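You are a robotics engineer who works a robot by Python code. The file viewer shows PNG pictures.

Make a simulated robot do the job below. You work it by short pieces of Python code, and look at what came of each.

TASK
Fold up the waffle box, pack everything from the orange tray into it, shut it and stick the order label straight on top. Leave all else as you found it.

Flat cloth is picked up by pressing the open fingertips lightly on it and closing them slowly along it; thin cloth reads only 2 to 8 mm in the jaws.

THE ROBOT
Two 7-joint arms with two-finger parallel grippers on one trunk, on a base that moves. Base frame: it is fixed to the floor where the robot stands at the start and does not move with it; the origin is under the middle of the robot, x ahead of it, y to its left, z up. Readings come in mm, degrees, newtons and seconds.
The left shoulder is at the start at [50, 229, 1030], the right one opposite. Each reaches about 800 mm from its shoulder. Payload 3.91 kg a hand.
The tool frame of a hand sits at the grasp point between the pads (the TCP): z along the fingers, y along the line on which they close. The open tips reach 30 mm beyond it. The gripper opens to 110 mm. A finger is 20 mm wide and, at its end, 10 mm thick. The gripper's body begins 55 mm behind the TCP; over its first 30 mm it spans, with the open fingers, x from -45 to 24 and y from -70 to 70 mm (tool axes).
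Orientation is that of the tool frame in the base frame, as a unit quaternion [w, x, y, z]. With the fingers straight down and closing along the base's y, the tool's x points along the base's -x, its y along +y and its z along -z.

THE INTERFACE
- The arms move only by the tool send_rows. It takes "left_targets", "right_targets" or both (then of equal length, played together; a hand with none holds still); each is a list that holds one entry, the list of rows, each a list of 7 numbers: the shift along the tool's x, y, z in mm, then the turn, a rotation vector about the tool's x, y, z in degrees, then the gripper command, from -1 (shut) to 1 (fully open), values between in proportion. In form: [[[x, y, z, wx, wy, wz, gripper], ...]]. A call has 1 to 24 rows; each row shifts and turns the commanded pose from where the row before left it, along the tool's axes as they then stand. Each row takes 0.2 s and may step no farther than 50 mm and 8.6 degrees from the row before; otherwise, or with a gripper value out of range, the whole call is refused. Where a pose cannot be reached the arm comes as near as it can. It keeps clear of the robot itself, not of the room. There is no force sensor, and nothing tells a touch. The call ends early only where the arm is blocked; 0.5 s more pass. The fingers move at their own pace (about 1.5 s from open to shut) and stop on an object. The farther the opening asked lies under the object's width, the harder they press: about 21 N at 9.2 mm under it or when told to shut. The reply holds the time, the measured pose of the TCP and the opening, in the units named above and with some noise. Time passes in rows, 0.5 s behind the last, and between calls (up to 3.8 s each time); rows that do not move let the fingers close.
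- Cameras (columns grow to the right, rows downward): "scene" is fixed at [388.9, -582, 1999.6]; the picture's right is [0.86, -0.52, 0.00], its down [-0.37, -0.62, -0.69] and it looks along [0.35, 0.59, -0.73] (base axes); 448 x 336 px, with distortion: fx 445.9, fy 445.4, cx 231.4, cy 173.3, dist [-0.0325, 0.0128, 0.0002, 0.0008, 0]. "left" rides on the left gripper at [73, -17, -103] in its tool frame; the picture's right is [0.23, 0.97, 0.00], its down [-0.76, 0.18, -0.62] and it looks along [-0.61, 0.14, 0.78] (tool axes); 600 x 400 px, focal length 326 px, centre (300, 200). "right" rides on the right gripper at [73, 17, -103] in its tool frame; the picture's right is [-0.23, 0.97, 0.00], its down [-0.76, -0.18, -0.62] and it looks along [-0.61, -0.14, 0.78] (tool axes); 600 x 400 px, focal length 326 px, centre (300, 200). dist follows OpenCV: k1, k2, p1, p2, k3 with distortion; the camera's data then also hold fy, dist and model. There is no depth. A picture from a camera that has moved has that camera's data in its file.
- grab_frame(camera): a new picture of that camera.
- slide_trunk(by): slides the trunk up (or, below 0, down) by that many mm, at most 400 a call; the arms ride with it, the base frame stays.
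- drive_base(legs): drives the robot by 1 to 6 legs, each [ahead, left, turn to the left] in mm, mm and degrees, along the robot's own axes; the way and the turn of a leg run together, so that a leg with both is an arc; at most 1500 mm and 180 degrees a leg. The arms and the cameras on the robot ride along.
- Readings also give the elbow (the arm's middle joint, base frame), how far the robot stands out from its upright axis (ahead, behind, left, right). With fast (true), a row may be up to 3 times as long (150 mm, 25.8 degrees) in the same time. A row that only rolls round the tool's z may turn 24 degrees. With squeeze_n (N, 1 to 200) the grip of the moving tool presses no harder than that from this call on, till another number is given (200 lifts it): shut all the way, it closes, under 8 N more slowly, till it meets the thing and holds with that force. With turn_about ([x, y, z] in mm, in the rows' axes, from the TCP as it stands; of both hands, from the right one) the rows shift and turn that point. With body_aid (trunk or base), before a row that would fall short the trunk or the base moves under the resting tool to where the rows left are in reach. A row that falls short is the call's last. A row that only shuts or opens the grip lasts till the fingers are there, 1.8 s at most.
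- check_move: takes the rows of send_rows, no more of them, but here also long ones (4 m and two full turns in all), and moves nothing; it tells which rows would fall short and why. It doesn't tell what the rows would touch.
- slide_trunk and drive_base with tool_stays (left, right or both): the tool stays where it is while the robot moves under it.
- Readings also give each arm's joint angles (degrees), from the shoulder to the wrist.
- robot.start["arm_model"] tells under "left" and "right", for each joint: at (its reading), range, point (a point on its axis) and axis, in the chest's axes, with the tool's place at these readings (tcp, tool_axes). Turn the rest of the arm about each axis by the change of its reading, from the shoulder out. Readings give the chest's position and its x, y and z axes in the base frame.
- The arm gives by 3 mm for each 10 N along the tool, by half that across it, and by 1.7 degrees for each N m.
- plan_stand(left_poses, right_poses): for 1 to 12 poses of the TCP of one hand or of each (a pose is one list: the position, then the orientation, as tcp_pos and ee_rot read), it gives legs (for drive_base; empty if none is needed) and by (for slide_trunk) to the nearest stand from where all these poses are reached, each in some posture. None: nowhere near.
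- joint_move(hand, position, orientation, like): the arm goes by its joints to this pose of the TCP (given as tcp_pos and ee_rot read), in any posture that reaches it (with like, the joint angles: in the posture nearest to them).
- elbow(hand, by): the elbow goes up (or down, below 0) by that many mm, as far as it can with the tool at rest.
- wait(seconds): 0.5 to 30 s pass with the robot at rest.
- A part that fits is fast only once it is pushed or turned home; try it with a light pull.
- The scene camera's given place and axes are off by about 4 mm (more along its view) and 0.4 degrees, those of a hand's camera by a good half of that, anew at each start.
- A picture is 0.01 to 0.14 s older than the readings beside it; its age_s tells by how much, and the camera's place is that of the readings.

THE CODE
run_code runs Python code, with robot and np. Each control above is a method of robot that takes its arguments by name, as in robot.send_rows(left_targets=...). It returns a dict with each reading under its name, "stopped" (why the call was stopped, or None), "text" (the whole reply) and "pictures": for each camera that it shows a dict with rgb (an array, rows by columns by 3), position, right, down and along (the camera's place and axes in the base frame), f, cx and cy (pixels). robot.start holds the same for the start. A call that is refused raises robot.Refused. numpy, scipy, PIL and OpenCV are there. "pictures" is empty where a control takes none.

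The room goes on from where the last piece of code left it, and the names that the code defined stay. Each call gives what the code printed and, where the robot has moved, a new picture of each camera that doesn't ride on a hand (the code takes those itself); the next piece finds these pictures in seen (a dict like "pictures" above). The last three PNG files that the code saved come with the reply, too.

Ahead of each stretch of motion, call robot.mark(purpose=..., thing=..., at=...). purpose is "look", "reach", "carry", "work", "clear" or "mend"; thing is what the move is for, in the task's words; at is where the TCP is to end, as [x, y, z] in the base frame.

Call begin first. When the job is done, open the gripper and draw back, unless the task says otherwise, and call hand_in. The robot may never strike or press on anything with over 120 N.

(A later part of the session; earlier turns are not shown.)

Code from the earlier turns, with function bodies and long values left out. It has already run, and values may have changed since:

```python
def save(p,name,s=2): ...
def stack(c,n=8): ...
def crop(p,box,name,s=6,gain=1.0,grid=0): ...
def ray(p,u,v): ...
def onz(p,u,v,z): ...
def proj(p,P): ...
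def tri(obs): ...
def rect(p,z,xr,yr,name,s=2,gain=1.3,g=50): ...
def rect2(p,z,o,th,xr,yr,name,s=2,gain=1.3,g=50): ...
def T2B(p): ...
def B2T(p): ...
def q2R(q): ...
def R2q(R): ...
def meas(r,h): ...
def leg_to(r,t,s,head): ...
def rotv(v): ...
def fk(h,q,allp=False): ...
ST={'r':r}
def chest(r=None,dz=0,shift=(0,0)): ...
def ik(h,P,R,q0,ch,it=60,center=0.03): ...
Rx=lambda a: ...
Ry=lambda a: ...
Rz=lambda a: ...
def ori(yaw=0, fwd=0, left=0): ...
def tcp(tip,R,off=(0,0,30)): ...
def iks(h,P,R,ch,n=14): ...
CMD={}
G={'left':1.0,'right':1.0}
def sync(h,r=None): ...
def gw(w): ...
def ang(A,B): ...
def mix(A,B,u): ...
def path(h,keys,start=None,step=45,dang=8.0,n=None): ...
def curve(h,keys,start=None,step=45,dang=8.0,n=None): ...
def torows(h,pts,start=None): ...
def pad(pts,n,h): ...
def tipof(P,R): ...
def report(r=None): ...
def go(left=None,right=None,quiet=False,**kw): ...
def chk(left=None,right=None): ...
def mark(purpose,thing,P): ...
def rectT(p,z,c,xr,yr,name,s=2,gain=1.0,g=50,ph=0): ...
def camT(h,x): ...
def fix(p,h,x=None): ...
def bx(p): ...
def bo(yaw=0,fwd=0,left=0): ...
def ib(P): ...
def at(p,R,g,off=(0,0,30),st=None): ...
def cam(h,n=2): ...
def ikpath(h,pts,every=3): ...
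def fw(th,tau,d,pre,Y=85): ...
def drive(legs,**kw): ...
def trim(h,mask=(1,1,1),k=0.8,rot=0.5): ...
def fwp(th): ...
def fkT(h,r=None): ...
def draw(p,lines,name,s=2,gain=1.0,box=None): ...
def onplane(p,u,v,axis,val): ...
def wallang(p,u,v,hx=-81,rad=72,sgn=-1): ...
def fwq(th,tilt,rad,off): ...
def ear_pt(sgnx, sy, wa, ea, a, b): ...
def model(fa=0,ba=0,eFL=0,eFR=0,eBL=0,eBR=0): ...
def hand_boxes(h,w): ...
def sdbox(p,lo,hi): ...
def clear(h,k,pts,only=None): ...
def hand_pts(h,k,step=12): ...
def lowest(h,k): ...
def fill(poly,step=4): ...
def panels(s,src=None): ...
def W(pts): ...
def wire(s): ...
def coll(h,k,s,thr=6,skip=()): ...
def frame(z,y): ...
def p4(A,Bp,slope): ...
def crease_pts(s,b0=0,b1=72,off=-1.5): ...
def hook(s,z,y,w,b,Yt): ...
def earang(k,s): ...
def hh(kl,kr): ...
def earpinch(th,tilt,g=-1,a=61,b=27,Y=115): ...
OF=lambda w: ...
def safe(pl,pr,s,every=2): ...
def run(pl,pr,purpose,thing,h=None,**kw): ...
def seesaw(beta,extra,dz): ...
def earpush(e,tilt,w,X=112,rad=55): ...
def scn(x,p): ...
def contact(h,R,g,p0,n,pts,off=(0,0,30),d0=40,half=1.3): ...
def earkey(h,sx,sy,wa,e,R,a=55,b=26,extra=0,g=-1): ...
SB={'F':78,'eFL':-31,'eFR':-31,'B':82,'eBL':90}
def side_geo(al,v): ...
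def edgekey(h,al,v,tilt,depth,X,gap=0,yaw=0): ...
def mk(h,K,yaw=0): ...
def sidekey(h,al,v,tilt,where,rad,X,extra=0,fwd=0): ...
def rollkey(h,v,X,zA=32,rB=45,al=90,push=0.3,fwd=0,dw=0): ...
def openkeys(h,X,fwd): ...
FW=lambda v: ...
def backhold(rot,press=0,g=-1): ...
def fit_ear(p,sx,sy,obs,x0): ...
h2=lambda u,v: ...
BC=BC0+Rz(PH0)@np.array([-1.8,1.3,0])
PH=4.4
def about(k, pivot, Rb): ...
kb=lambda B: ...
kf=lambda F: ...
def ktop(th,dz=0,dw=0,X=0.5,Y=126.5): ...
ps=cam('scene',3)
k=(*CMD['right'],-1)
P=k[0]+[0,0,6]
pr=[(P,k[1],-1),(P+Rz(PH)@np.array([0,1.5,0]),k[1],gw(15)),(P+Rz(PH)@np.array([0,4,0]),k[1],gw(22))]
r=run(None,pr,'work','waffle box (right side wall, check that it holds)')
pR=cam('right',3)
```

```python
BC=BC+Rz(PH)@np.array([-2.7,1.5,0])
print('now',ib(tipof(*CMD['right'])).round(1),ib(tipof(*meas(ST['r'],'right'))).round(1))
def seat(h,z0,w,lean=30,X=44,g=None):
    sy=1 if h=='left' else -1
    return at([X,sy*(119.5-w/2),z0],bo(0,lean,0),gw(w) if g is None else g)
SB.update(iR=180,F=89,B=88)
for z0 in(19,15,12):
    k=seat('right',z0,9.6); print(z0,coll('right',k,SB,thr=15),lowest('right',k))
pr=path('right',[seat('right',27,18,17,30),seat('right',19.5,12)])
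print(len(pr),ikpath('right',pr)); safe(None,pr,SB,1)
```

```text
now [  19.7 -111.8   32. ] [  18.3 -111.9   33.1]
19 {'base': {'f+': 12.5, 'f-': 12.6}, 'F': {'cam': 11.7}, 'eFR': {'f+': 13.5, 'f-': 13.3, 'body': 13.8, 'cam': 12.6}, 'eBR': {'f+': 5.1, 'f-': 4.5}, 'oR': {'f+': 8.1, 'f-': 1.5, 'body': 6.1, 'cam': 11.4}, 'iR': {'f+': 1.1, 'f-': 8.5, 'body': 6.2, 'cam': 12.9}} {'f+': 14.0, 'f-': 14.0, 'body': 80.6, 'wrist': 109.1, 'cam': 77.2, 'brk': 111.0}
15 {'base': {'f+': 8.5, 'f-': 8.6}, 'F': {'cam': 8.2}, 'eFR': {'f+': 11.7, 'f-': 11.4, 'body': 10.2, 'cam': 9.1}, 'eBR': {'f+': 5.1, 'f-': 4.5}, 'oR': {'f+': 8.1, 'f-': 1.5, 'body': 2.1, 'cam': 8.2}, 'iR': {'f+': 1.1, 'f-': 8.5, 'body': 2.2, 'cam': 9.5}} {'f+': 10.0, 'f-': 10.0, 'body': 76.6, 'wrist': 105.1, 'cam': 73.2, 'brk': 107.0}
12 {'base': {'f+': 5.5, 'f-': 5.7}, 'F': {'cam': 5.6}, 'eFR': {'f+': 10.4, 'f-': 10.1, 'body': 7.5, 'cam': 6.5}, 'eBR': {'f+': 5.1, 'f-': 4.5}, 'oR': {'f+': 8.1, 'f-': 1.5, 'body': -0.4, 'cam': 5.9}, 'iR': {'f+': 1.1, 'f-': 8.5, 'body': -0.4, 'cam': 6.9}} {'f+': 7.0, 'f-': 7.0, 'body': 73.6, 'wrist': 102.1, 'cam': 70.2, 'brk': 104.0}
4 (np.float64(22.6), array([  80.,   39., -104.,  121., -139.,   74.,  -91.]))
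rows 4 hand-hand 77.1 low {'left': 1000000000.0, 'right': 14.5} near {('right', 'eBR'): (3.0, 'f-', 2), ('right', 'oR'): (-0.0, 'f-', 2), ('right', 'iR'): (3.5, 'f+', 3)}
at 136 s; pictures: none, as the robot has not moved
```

```python
P0,R0=CMD['left']; k0=(P0,R0,G['left']); tf=ib(P0+R0@np.array([0,24,30]))
k1=about(k0,tf,Ry(1.5)); k2=about(k0,tf,Ry(3)); k2=(k2[0]+Rz(PH)@np.array([-2.5,0,0]),k2[1],gw(27))
pl=[k1,k1,k2]
pr=path('right',[seat('right',27,18,17,28),seat('right',19.5,12,29,36)])
print(coll('right',seat('right',14,9.6,29,36),SB,thr=15))
r=run(pl,pr,'work','waffle box (right side wall)',h='right')
pR=cam('right',3); ps=cam('scene',3); pL=cam('left')
draw(pR,wire(SB),'r.png',2,0.8); draw(pL,wire(SB),'l.png',2)
draw(ps,wire(SB),'s.png',5,1.8,(80,130,280,320))
print(ib(tipof(*meas(ST['r'],'right'))).round(1))
```

```text
{'base': {'f+': 7.7, 'f-': 7.8}, 'F': {'cam': 12.6}, 'eFR': {'f+': 6.6, 'f-': 6.1, 'body': 7.4, 'cam': 13.5}, 'eBR': {'f+': 5.1, 'f-': 4.5}, 'oR': {'f+': 8.1, 'f-': 1.5, 'body': 2.3, 'cam': 12.3}, 'iR': {'f+': 1.1, 'f-': 8.5, 'body': 2.2, 'cam': 13.8}}
["left joints allow a turn about the tool's z of: [160.0, -180.0]", "right joints allow a turn about the tool's z of: [300.0, -110.0]"]
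left tip [621.7  26.  917.5] dev [-2.5 -2.9  3.8] rot [ 0.1 -0.3  0.3] w 27.5 q [96, 38, -105, 116, -93, 78, -7]
right tip [ 673.7 -207.3  868.9] dev [-1.6  1.6 -0.5] rot [0.1 0.2 0.1] w 13.1 q [50, 38, -71, 122, -147, 90, -110]
t 137.1 stopped None chest [ 232.   -98.  1182.8]
[  34.4 -111.8   18.9]
at 137 s; pictures: scene, r.png, l.png, s.png
```

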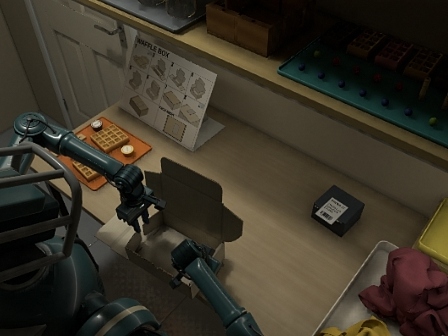

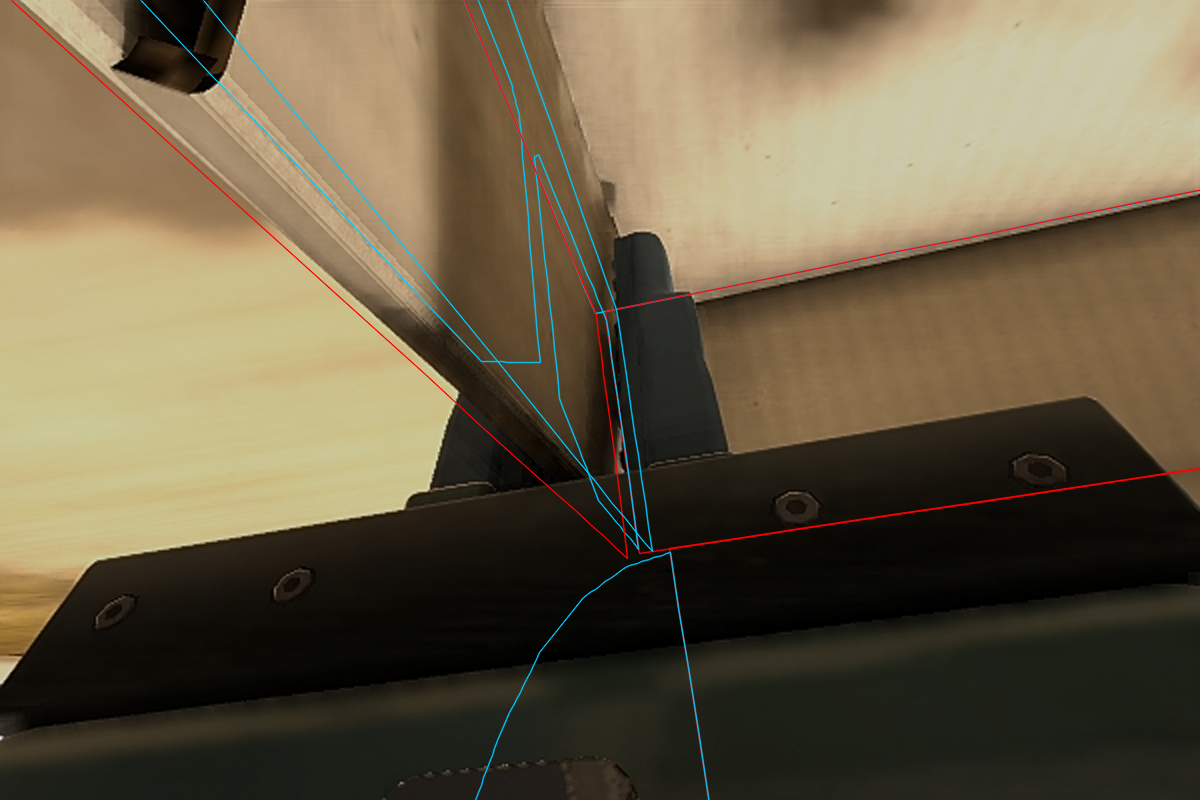

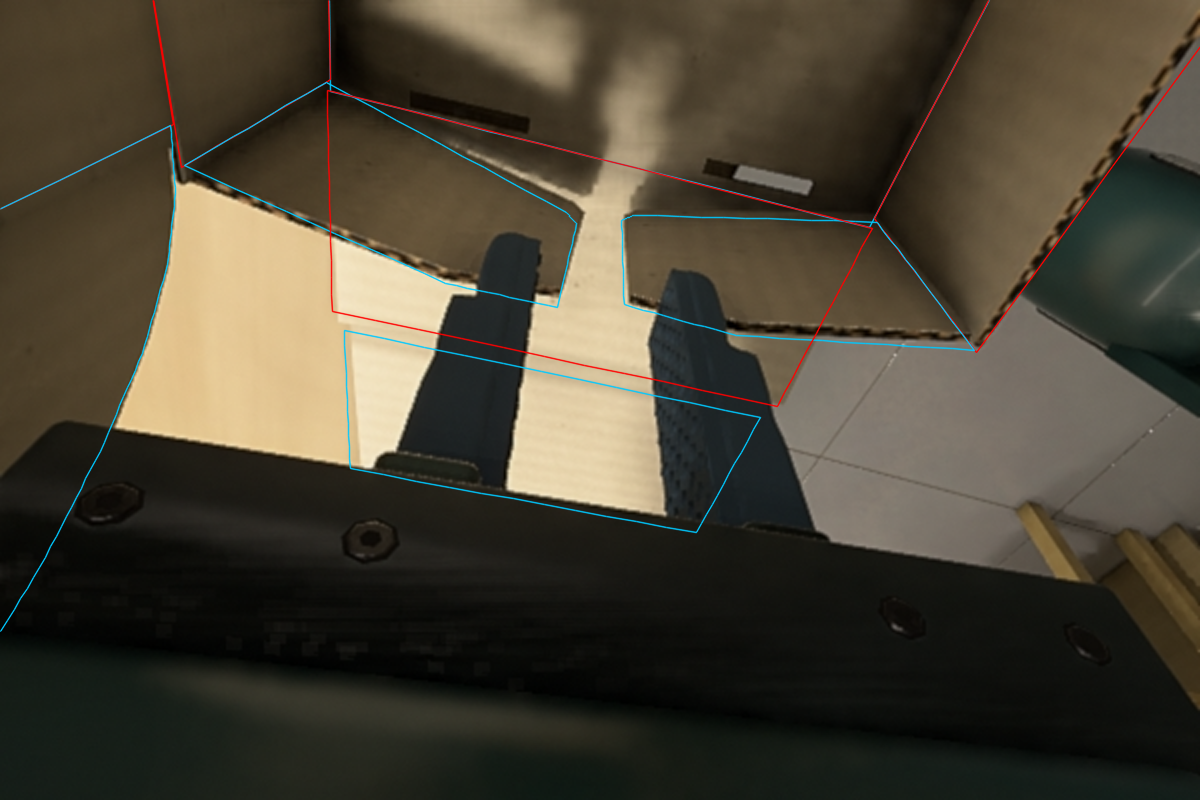

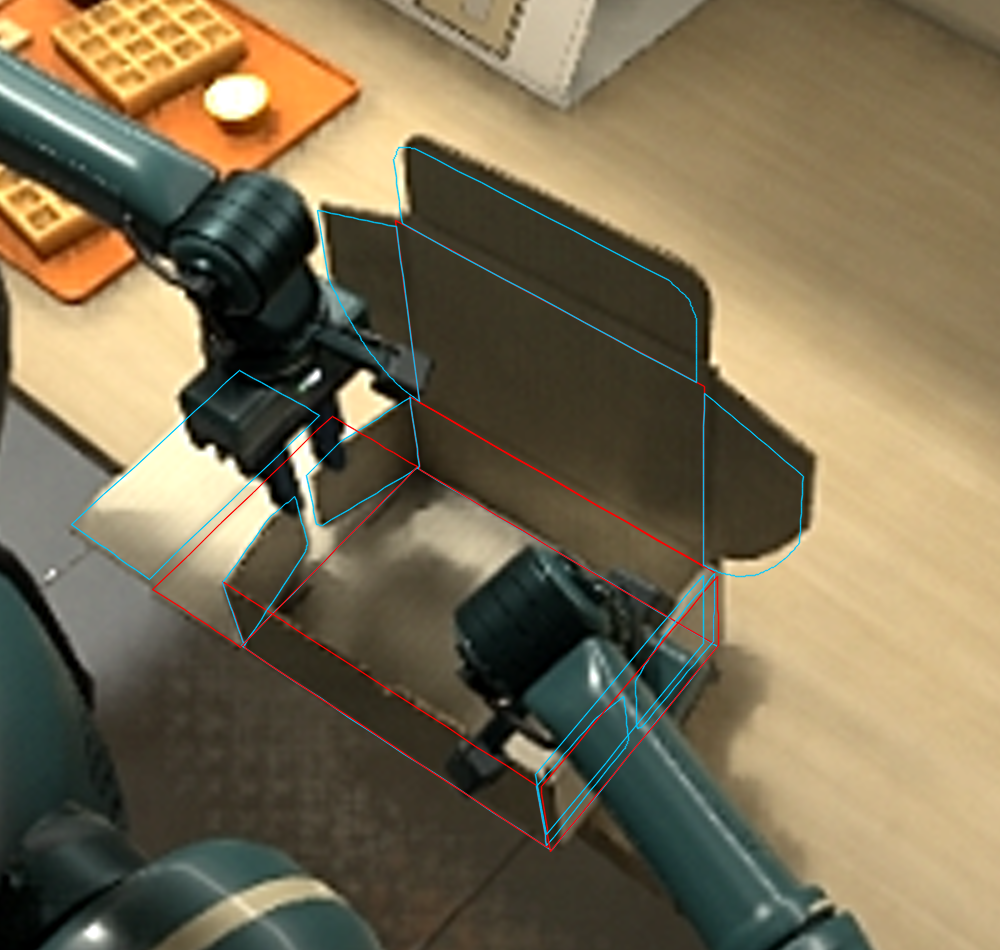

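```python
BC=BC+Rz(PH)@np.array([1.2,-0.7,0]); PH=5.0
pr=[seat('right',19,9.6,29,36,g=-1)]*2
r=run(None,pr,'work','waffle box (right side wall)',squeeze_n=9)
pr=[seat('right',z,9.6,29,36,g=-1) for z in(15,11,8)]
r=run(None,pr,'work','waffle box (right side wall)')
pR=cam('right',3); ps=cam('scene',3)
draw(pR,wire(SB),'r.png',2,0.8); save(pR,'r0.png')
draw(ps,wire(SB),'s.png',5,1.8,(80,130,280,320))
print(ib(tipof(*meas(ST['r'],'right'))).round(1))
```

```text
["right joints allow a turn about the tool's z of: [300.0, -110.0]"]
left tip [621.4  25.9 917.5] dev [-2.8 -2.9  3.8] rot [-0.  -0.2  0.3] w 27.5 q [96, 38, -105, 116, -93, 78, -7]
right tip [ 677.2 -209.4  869.9] dev [-0.7  0.6  1. ] rot [0.3 0.1 0.2] w 9.4 q [50, 39, -71, 122, -147, 88, -111]
t 137.9 stopped None chest [ 231.9  -98.  1182.8]
["right joints allow a turn about the tool's z of: [300.0, -110.0]"]
left tip [622.4  26.5 917.1] dev [-1.8 -2.3  3.4] rot [ 0.1 -0.3  0.3] w 27.6 q [95, 38, -105, 116, -93, 78, -8]
right tip [ 678.  -209.   865.4] dev [-0.2  1.1  7.3] rot [ 0.2 -0.6  0.2] w 9.4 q [50, 39, -72, 122, -148, 88, -111]
t 139.2 stopped None chest [ 230.5  -98.2 1182.4]
[  36.2 -113.5   15.4]
at 139 s; pictures: scene, r.png, r0.png, s.png
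```

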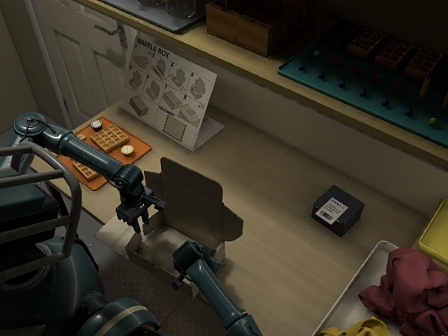

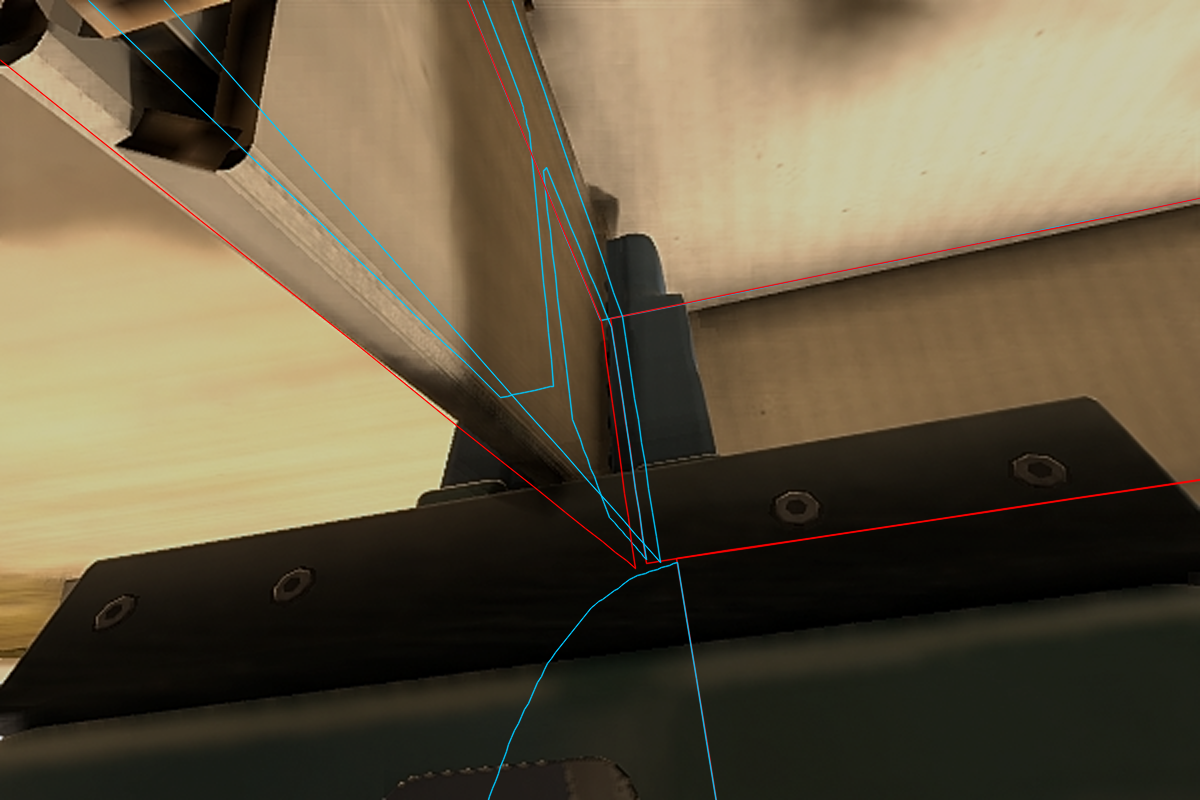

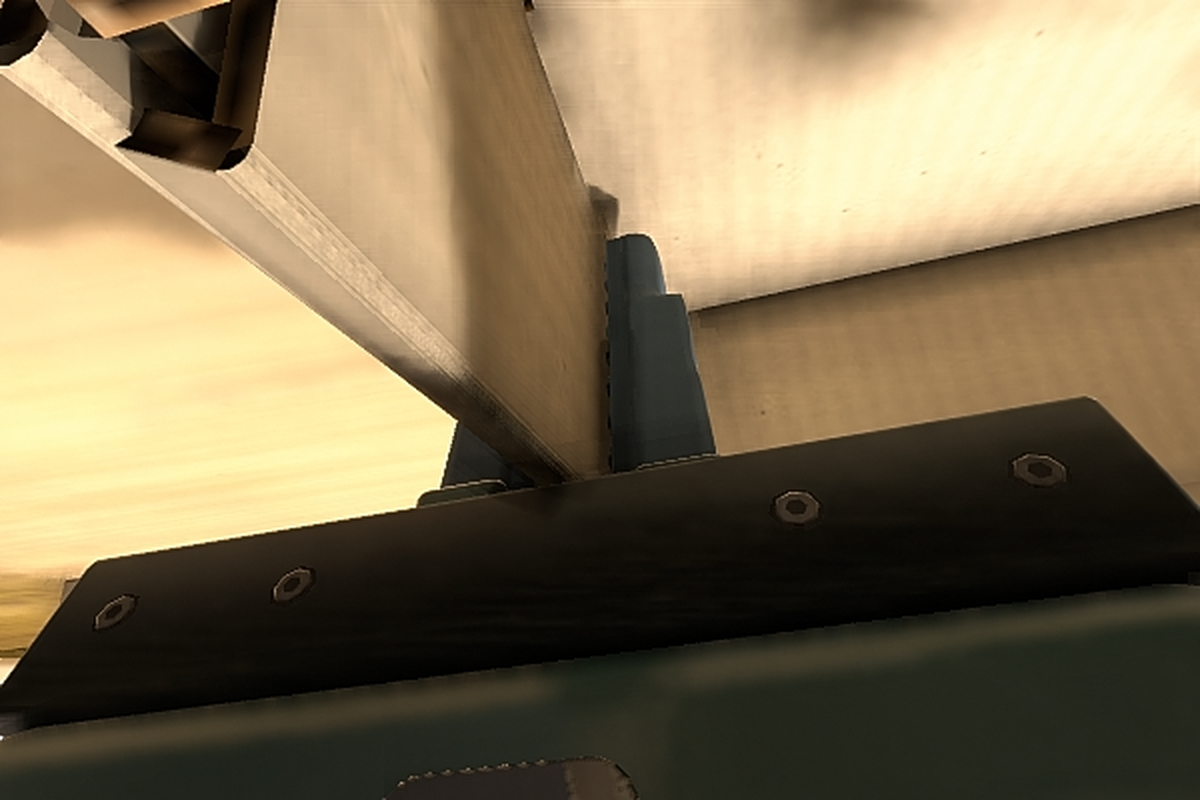

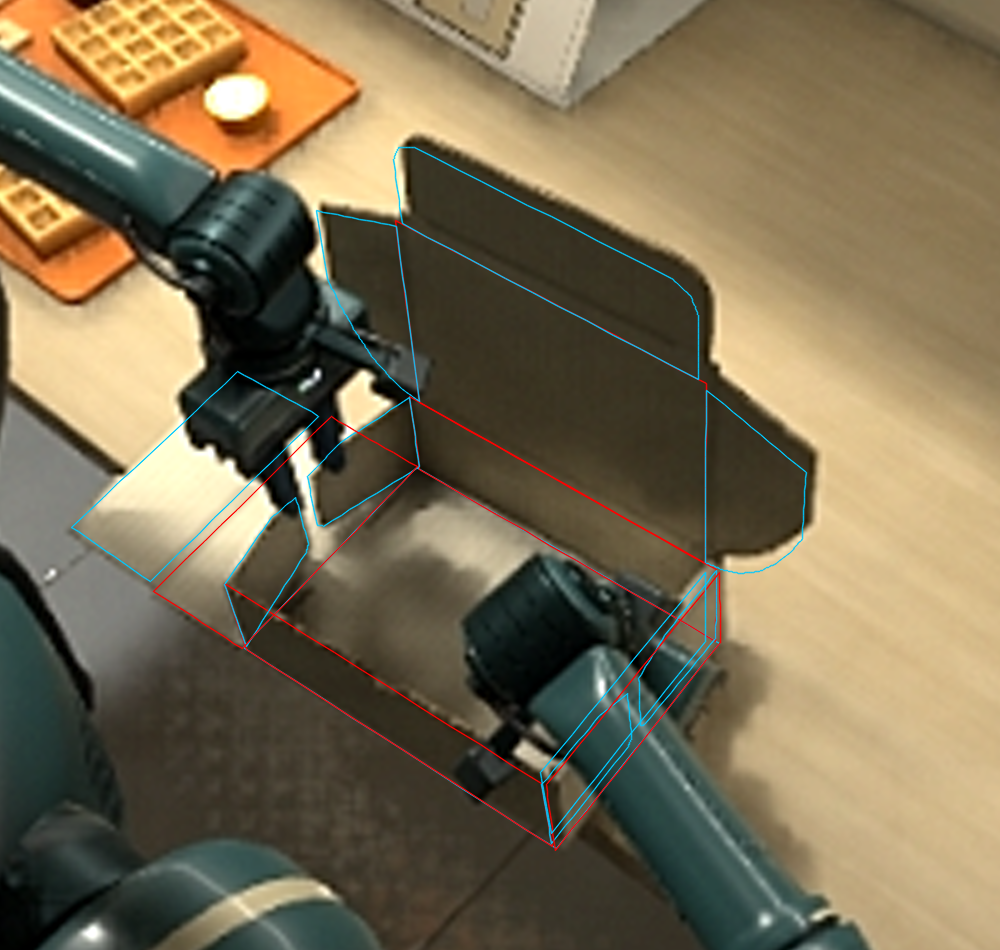

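```python
crop(pR,(0,0,170,110),'r0.png',7,1.1,grid=10)
for X in(-81,-78,-75):
    print(X,[onplane(pR,*h2(*uv),0,X)[1:].tolist() for uv in[(117,147),(143,109),(217,170),(240,128),(248,148),(275,0),(232,0),(3,68),(48,30)]])
crop(pR,(240,0,320,130),'r1.png',7,1.1)
```

```text
-81 [[-106.8, 86.0], [-106.3, 85.1], [-104.2, 87.3], [-103.8, 86.4], [-103.6, 87.0], [-103.3, 82.8], [-104.4, 82.4], [-110.5, 82.4], [-109.5, 81.5]]
-78 [[-110.4, 82.1], [-109.8, 80.9], [-107.1, 83.9], [-106.5, 82.6], [-106.2, 83.4], [-105.8, 77.8], [-107.3, 77.3], [-115.5, 77.3], [-114.1, 76.1]]
-75 [[-114.1, 78.2], [-113.3, 76.7], [-109.9, 80.5], [-109.2, 78.9], [-108.8, 79.9], [-108.4, 72.9], [-110.2, 72.2], [-120.5, 72.2], [-118.7, 70.7]]
at 139 s; pictures: r0.png, r1.png
```

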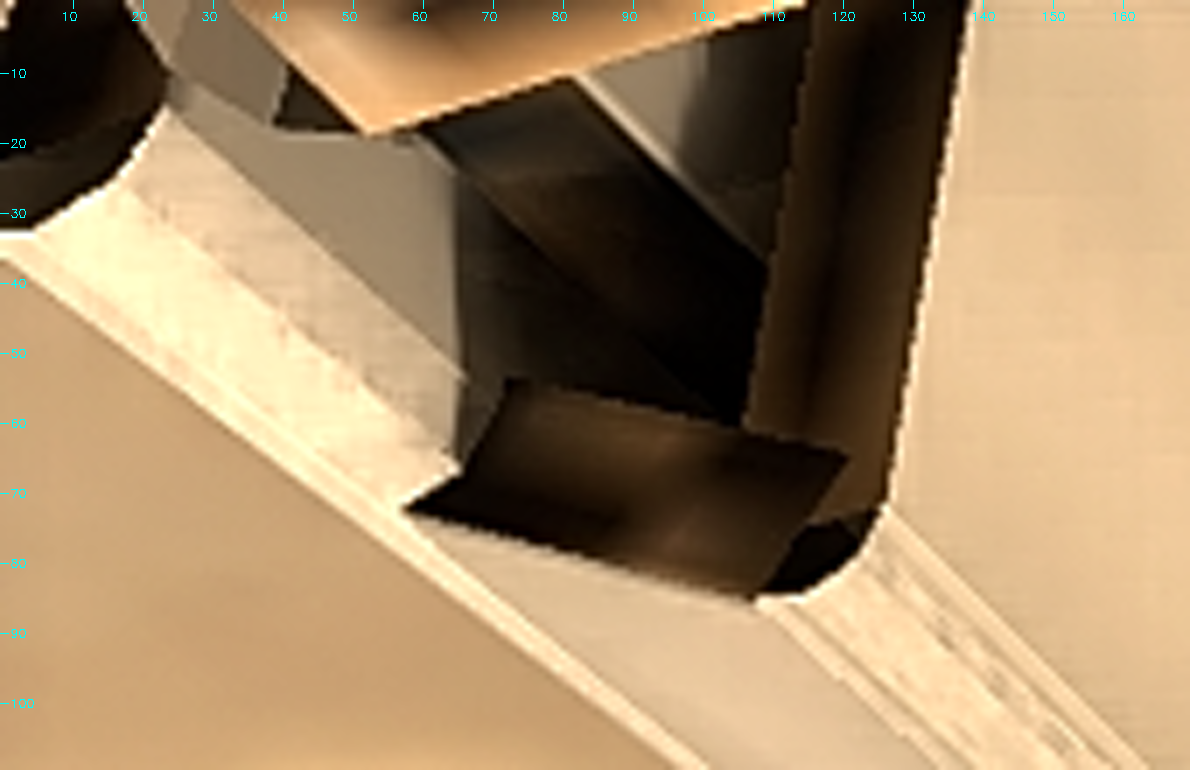

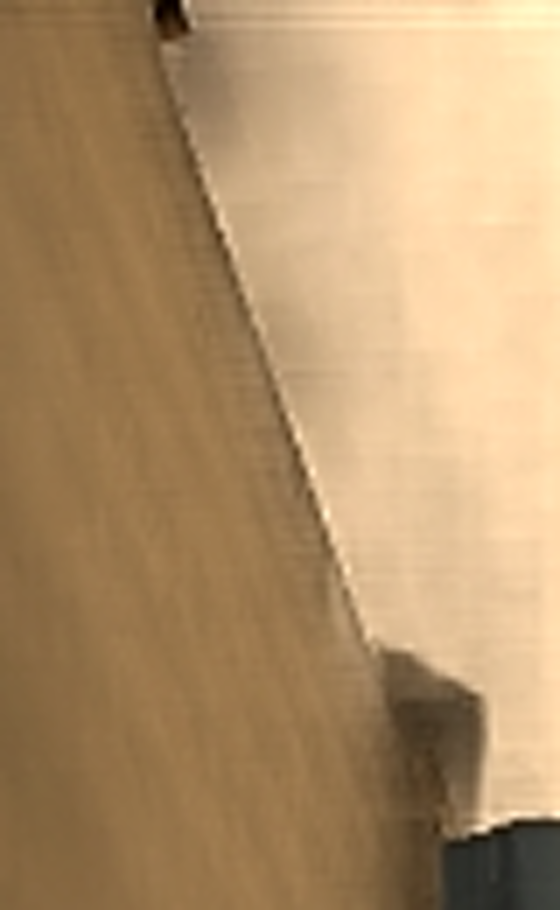

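```python
pL=cam('left')
print('slots',[onplane(pL,*h2(*uv),2,2.6) for uv in[(411,100),(529,124),(704,167),(812,188)]])
P0,R0=CMD['left']; Rv=bo(90,0,0); print(ib(tipof(P0,R0)),ib(tipof(*meas(ST['r'],'left'))))
draw(pL,wire(dict(SB,B=86,F=90)),'l.png',2)
```

```text
slots [array([ 57.9, 114.6,   2.6]), array([ 24.9, 113.4,   2.6]), array([-26.9, 113.5,   2.6]), array([-59.9, 112.1,   2.6])]
[  3.1605252  128.17393152  63.68458117] [  1.33812967 126.03678965  67.10815813]
at 139 s; pictures: l.png
```

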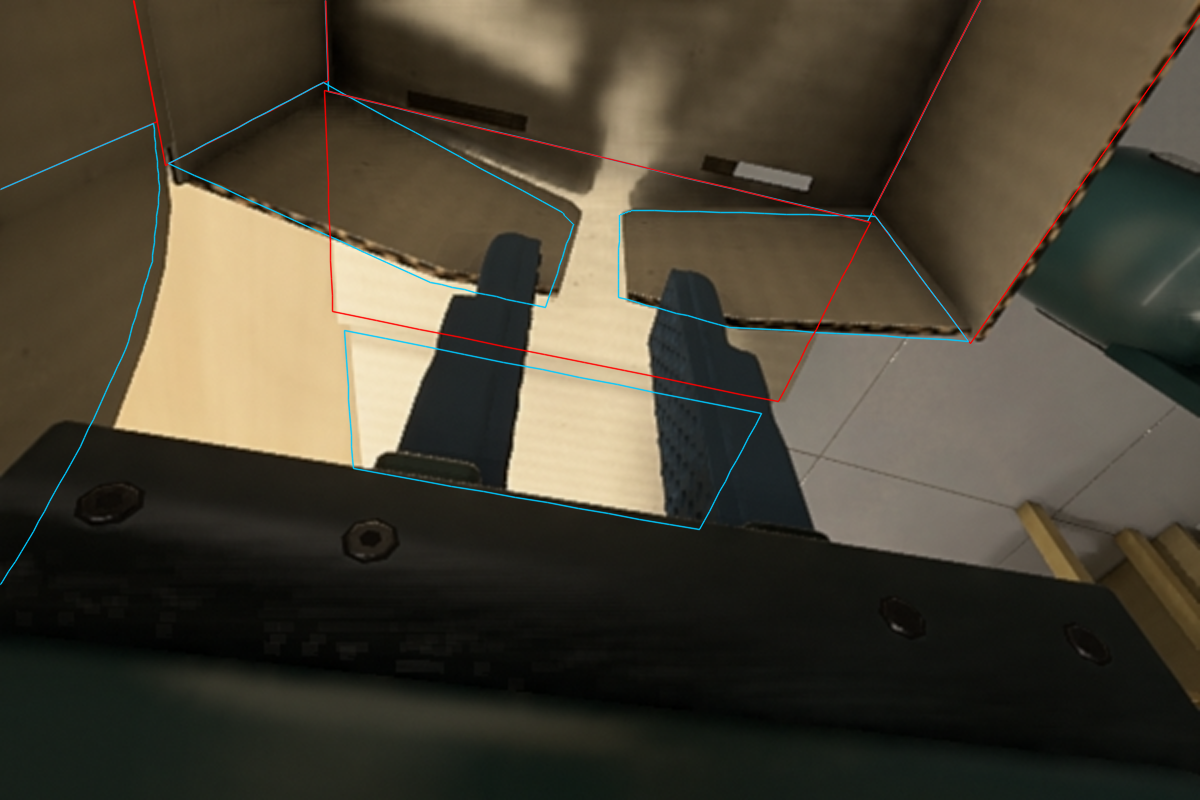

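```python
pr=[seat('right',z,9.6,29,36,g=-1) for z in(6,3.5)]
r=run(None,pr,'work','waffle box (right side wall)',squeeze_n=6)
pR=cam('right',3); crop(pR,(0,0,170,130),'r0.png',6,1.1,grid=10); crop(pR,(240,0,320,130),'r1.png',7,1.1)
print(ib(tipof(*meas(ST['r'],'right'))).round(1))
```

```text
["right joints allow a turn about the tool's z of: [300.0, -110.0]"]
left tip [622.2  26.5 917.1] dev [-2.  -2.3  3.4] rot [ 0.1 -0.3  0.3] w 27.6 q [95, 38, -105, 116, -93, 78, -8]
right tip [ 679.  -209.4  866. ] dev [ 0.8  0.7 12.4] rot [ 0.3 -0.5  0.1] w 9.4 q [50, 39, -72, 122, -148, 88, -110]
t 139.7 stopped None chest [ 230.1  -98.1 1182.4]
[  37.1 -114.    16. ]
at 140 s; pictures: scene, r0.png, r1.png
```

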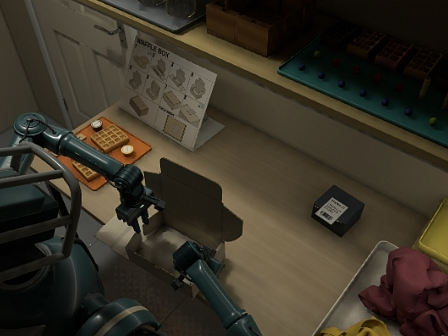

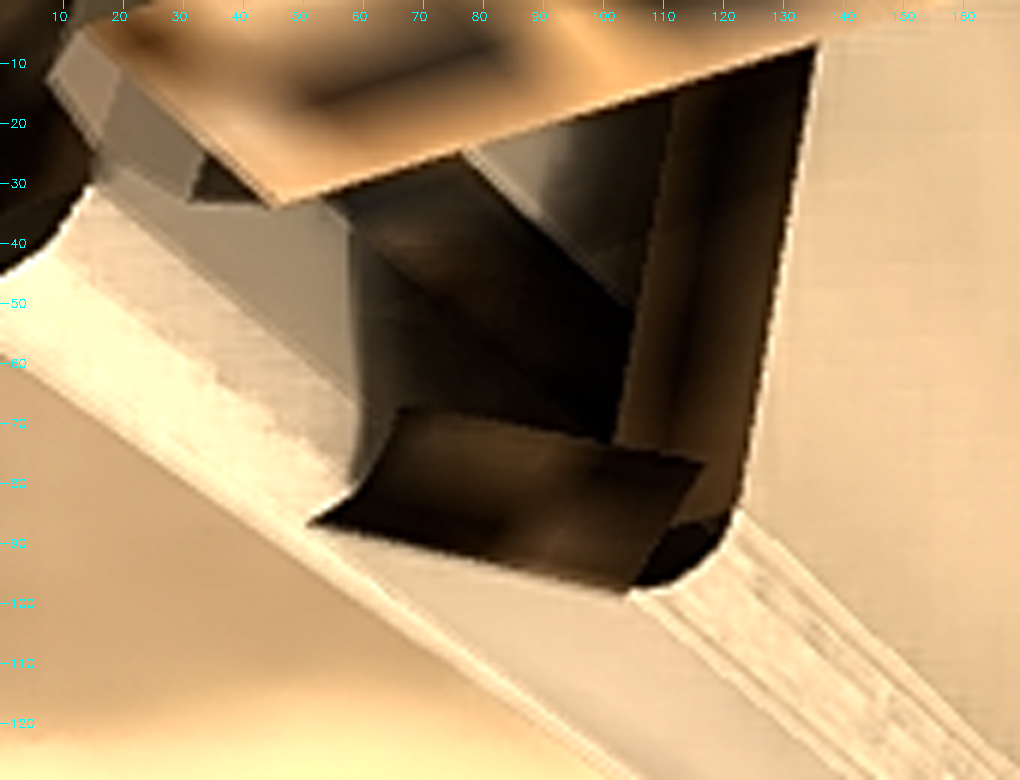

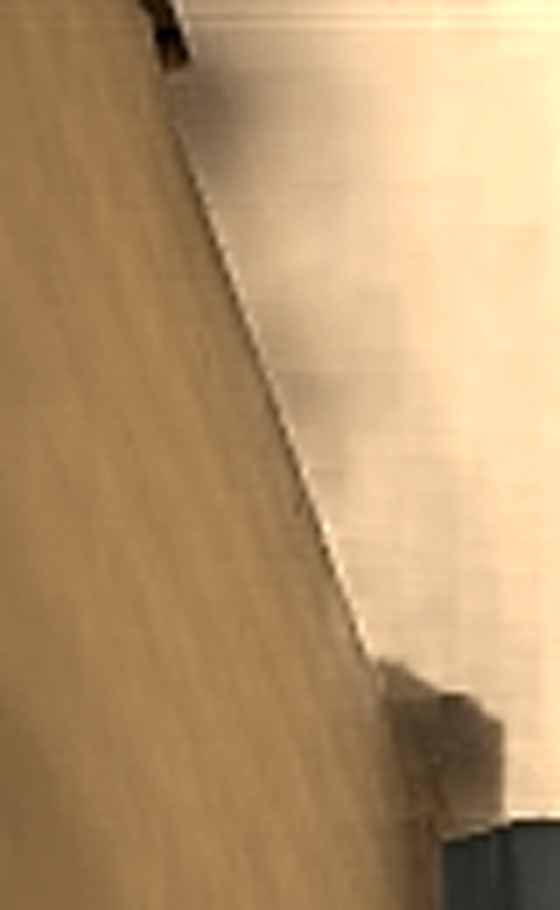

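```python
for X in(-72,-69,-66):
    print(X,[onplane(pR,*uv,0,X)[1:].tolist() for uv in[(51,86.5),(66,67.5),(104,98.5),(117,76.5),(122.5,85),(135.5,7),(112,14)]])
print('cam',ib(B2T(pR['position'])).round(1))
pr=[seat('right',11,9.6,29,36,g=-1),seat('right',17,9.6,29,36,g=-1),seat('right',17.5,14,29,36),seat('right',18,16,29,36,g=gw(19))]
r=run(None,pr,'work','waffle box (right side wall, check that it holds)')
pR2=cam('right',3); save(pR2,'r0.png'); crop(pR2,(0,0,170,130),'r1.png',6,1.1,grid=10)
```

```text
-72 [[-117.9, 74.1], [-116.8, 72.3], [-112.5, 76.9], [-111.6, 74.9], [-111.0, 76.0], [-110.6, 67.1], [-112.9, 67.1]]
-69 [[-121.7, 70.4], [-120.4, 68.3], [-115.4, 73.7], [-114.3, 71.4], [-113.6, 72.6], [-113.1, 62.2], [-115.9, 62.3]]
-66 [[-125.6, 66.7], [-124.0, 64.3], [-118.3, 70.5], [-117.1, 67.8], [-116.3, 69.2], [-115.7, 57.4], [-118.9, 57.4]]
cam [-89.8 -95.3  96.1]
["right joints allow a turn about the tool's z of: [300.0, -110.0]"]
left tip [622.   26.9 916.6] dev [-2.  -2.1  2.9] rot [ 0.3 -0.   0.1] w 27.0 q [95, 38, -105, 116, -92, 78, -8]
right tip [ 677.2 -206.6  867. ] dev [-0.3  0.5 -0.9] rot [ 0.1  0.3 -0.3] w 18.8 q [51, 38, -72, 121, -147, 89, -110]
t 141.0 stopped None chest [ 231.2  -97.8 1182.9]
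at 141 s; pictures: scene, r0.png, r1.png
```

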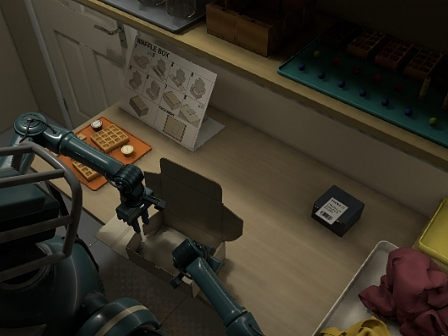

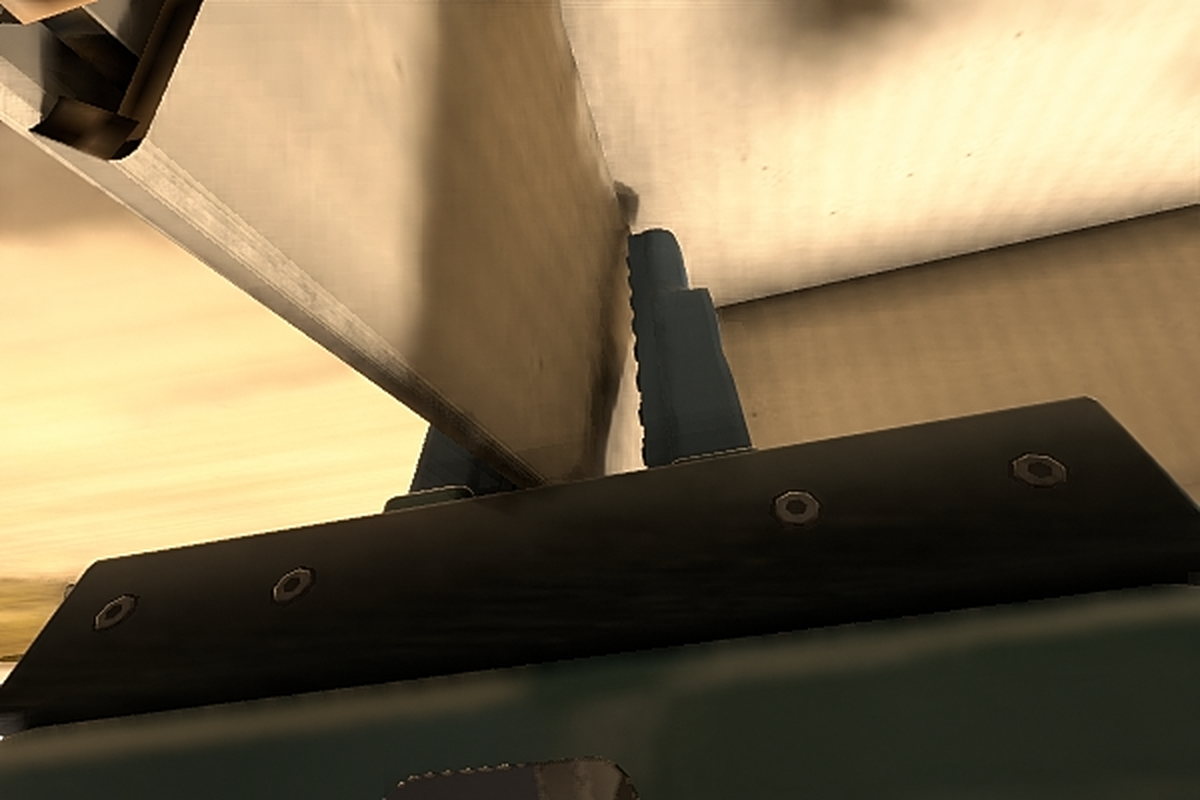

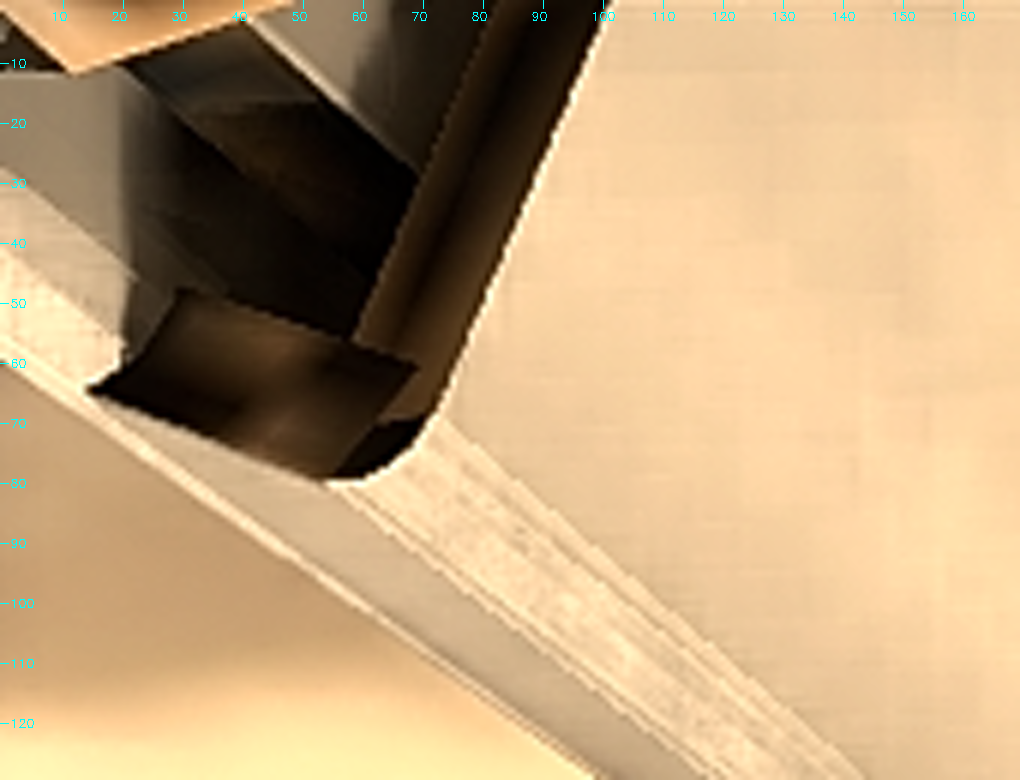

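```python
BC=BC+Rz(PH)@np.array([1.0,0.3,0]); PH=6.0; Rv=bo(90,0,0)
g0=G['left']
pl=[at([2,127.5,74],Rv,g0),at([2,127.5,78],Rv,gw(76)),at([2,127.5,78],Rv,gw(76)),at([2,127.5,77],Rv,gw(76)),at([2,127.5,73],Rv,gw(76)),at([2,127.5,67.5],Rv,gw(76))]
pl+=[at([2,127.5,z],Rv,gw(w)) for z,w in((67,76),(66.5,71),(66,66),(65.5,61),(65.5,56))]
r=run(pl,None,'mend','waffle box (front and back walls)',squeeze_n=200)
pL=cam('left'); ps=cam('scene',3); pR=cam('right'); SB.update(F=90,B=90,iR=172)
draw(pL,wire(SB),'l.png',2); save(pR,'r0.png')
draw(ps,wire(SB),'s.png',5,1.8,(80,130,280,320))
print(ib(tipof(*meas(r,'left'))))
```

```text
["left joints allow a turn about the tool's z of: [160.0, -180.0]"]
left tip [620.   26.7 918.4] dev [-1.7 -1.6  2.9] rot [ 0.1 -0.1  0.1] w 56.6 q [95, 38, -104, 116, -91, 78, -7]
right tip [ 679.  -207.   868.1] dev [1.3 0.1 0.2] rot [-0.1  0.1 -0.1] w 19.2 q [51, 38, -72, 122, -147, 89, -110]
t 144.4 stopped None chest [ 231.4  -98.1 1183. ]
[  0.18226837 126.13400527  68.40005999]
at 144 s; pictures: scene, l.png, r0.png, s.png
```

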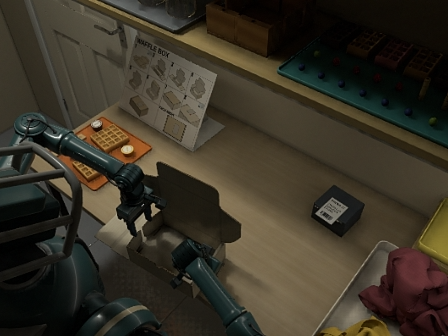

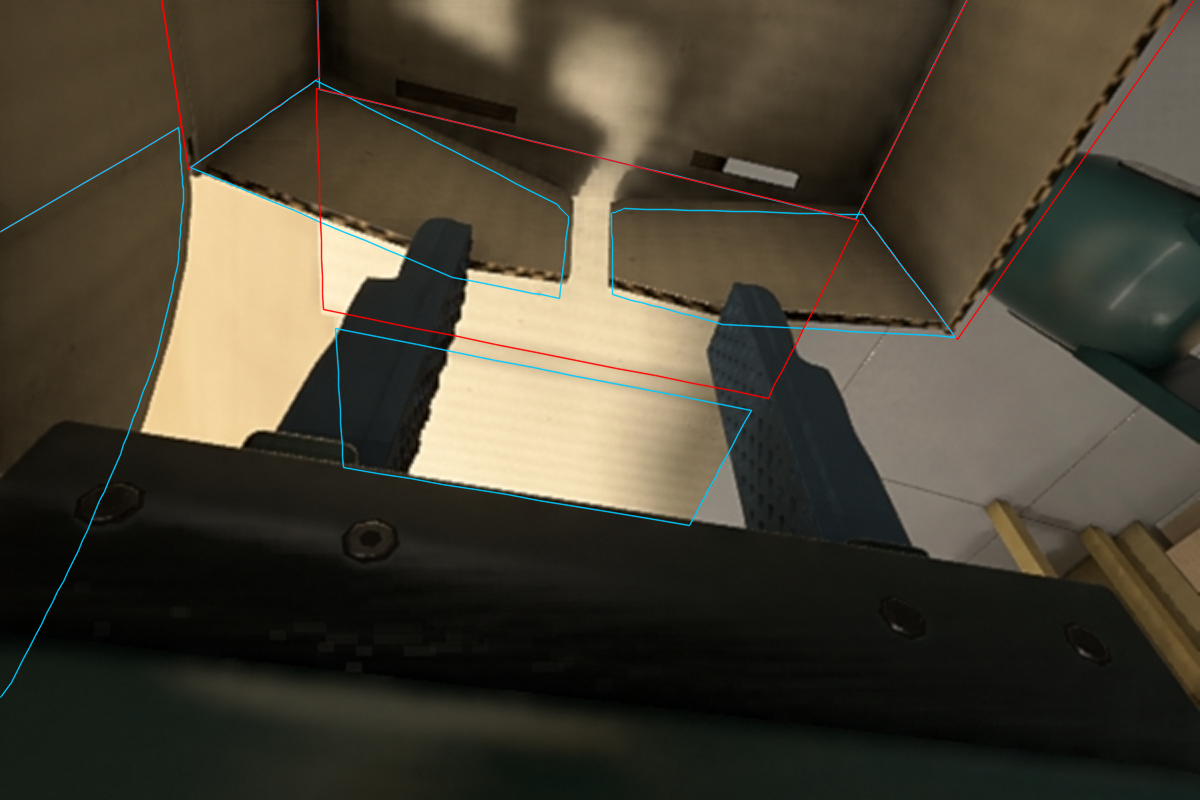

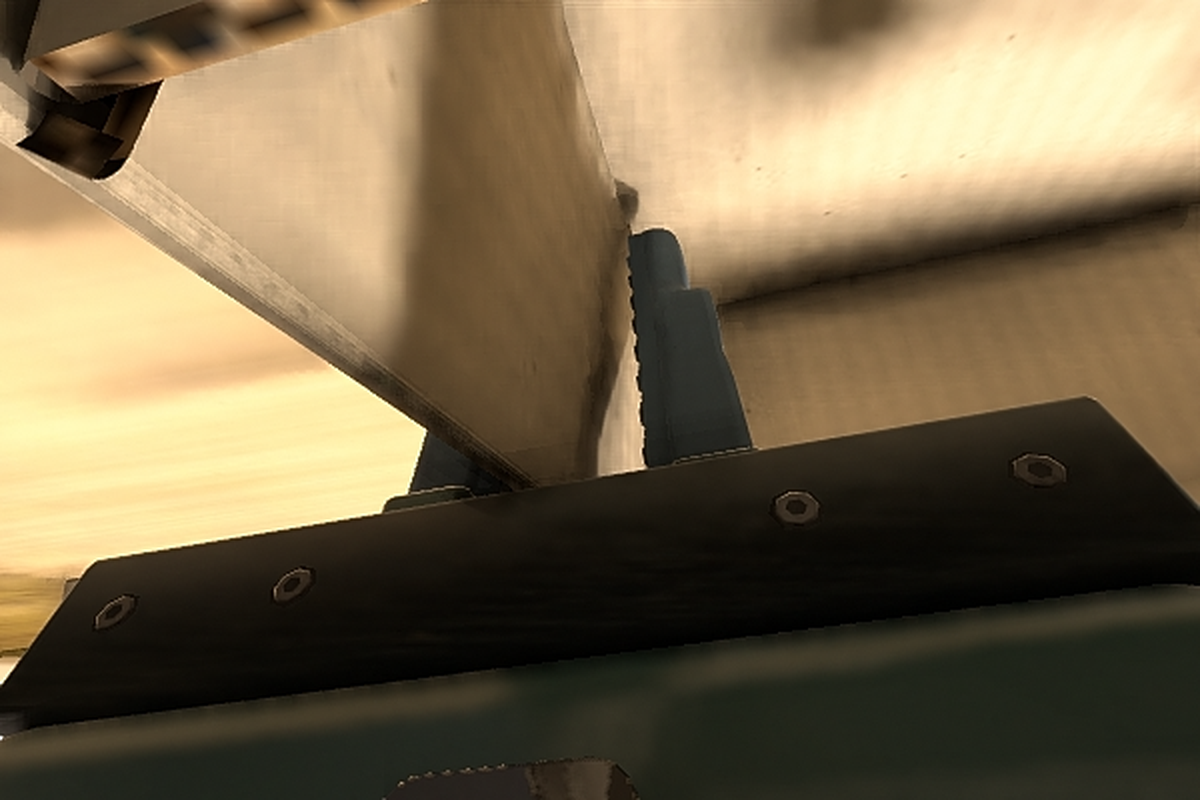

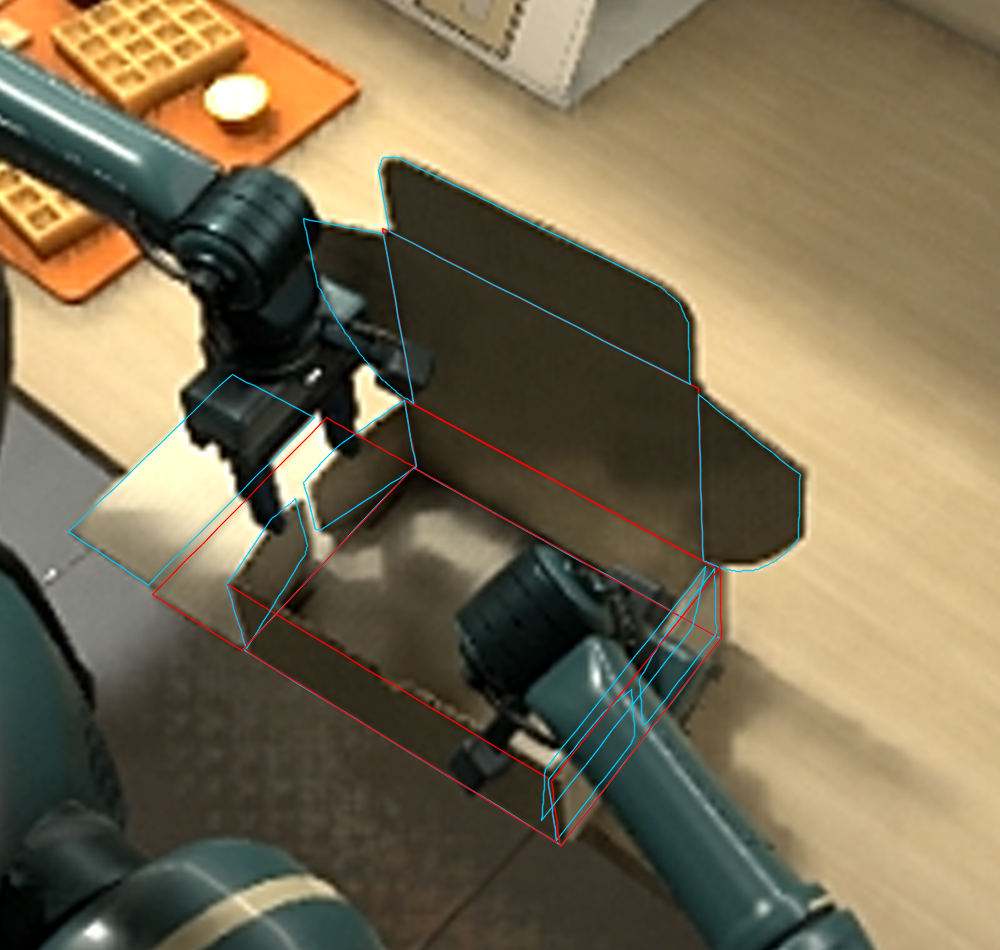

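```python
pr=[seat('right',18,14,29,32),seat('right',18,9.6,29,32,g=-1),seat('right',18,9.6,29,32,g=-1),seat('right',17,9.6,29,32,g=-1)]+[seat('right',z,9.6,29,32,g=-1) for z in(13,9,5.5)]
r=run(None,pr,'work','waffle box (right side wall)',squeeze_n=9)
pR=cam('right',3); save(pR,'r0.png'); crop(pR,(0,0,170,130),'r1.png',6,1.1,grid=10); crop(pR,(240,0,320,130),'r2.png',7,1.1)
print(ib(tipof(*meas(ST['r'],'right'))).round(1))
```

```text
["right joints allow a turn about the tool's z of: [300.0, -110.0]"]
left tip [618.5  26.  919.3] dev [-3.3 -2.3  3.8] rot [ 0.1 -0.1  0.1] w 56.6 q [95, 38, -104, 116, -91, 78, -7]
right tip [ 677.9 -210.1  865.8] dev [ 1.  -0.6 10.3] rot [ 0.  -0.1 -0.1] w 9.1 q [50, 39, -71, 122, -148, 88, -112]
t 146.3 stopped None chest [ 231.   -97.3 1182.4]
[  33.  -115.4   15.8]
at 146 s; pictures: scene, r0.png, r1.png, r2.png
```

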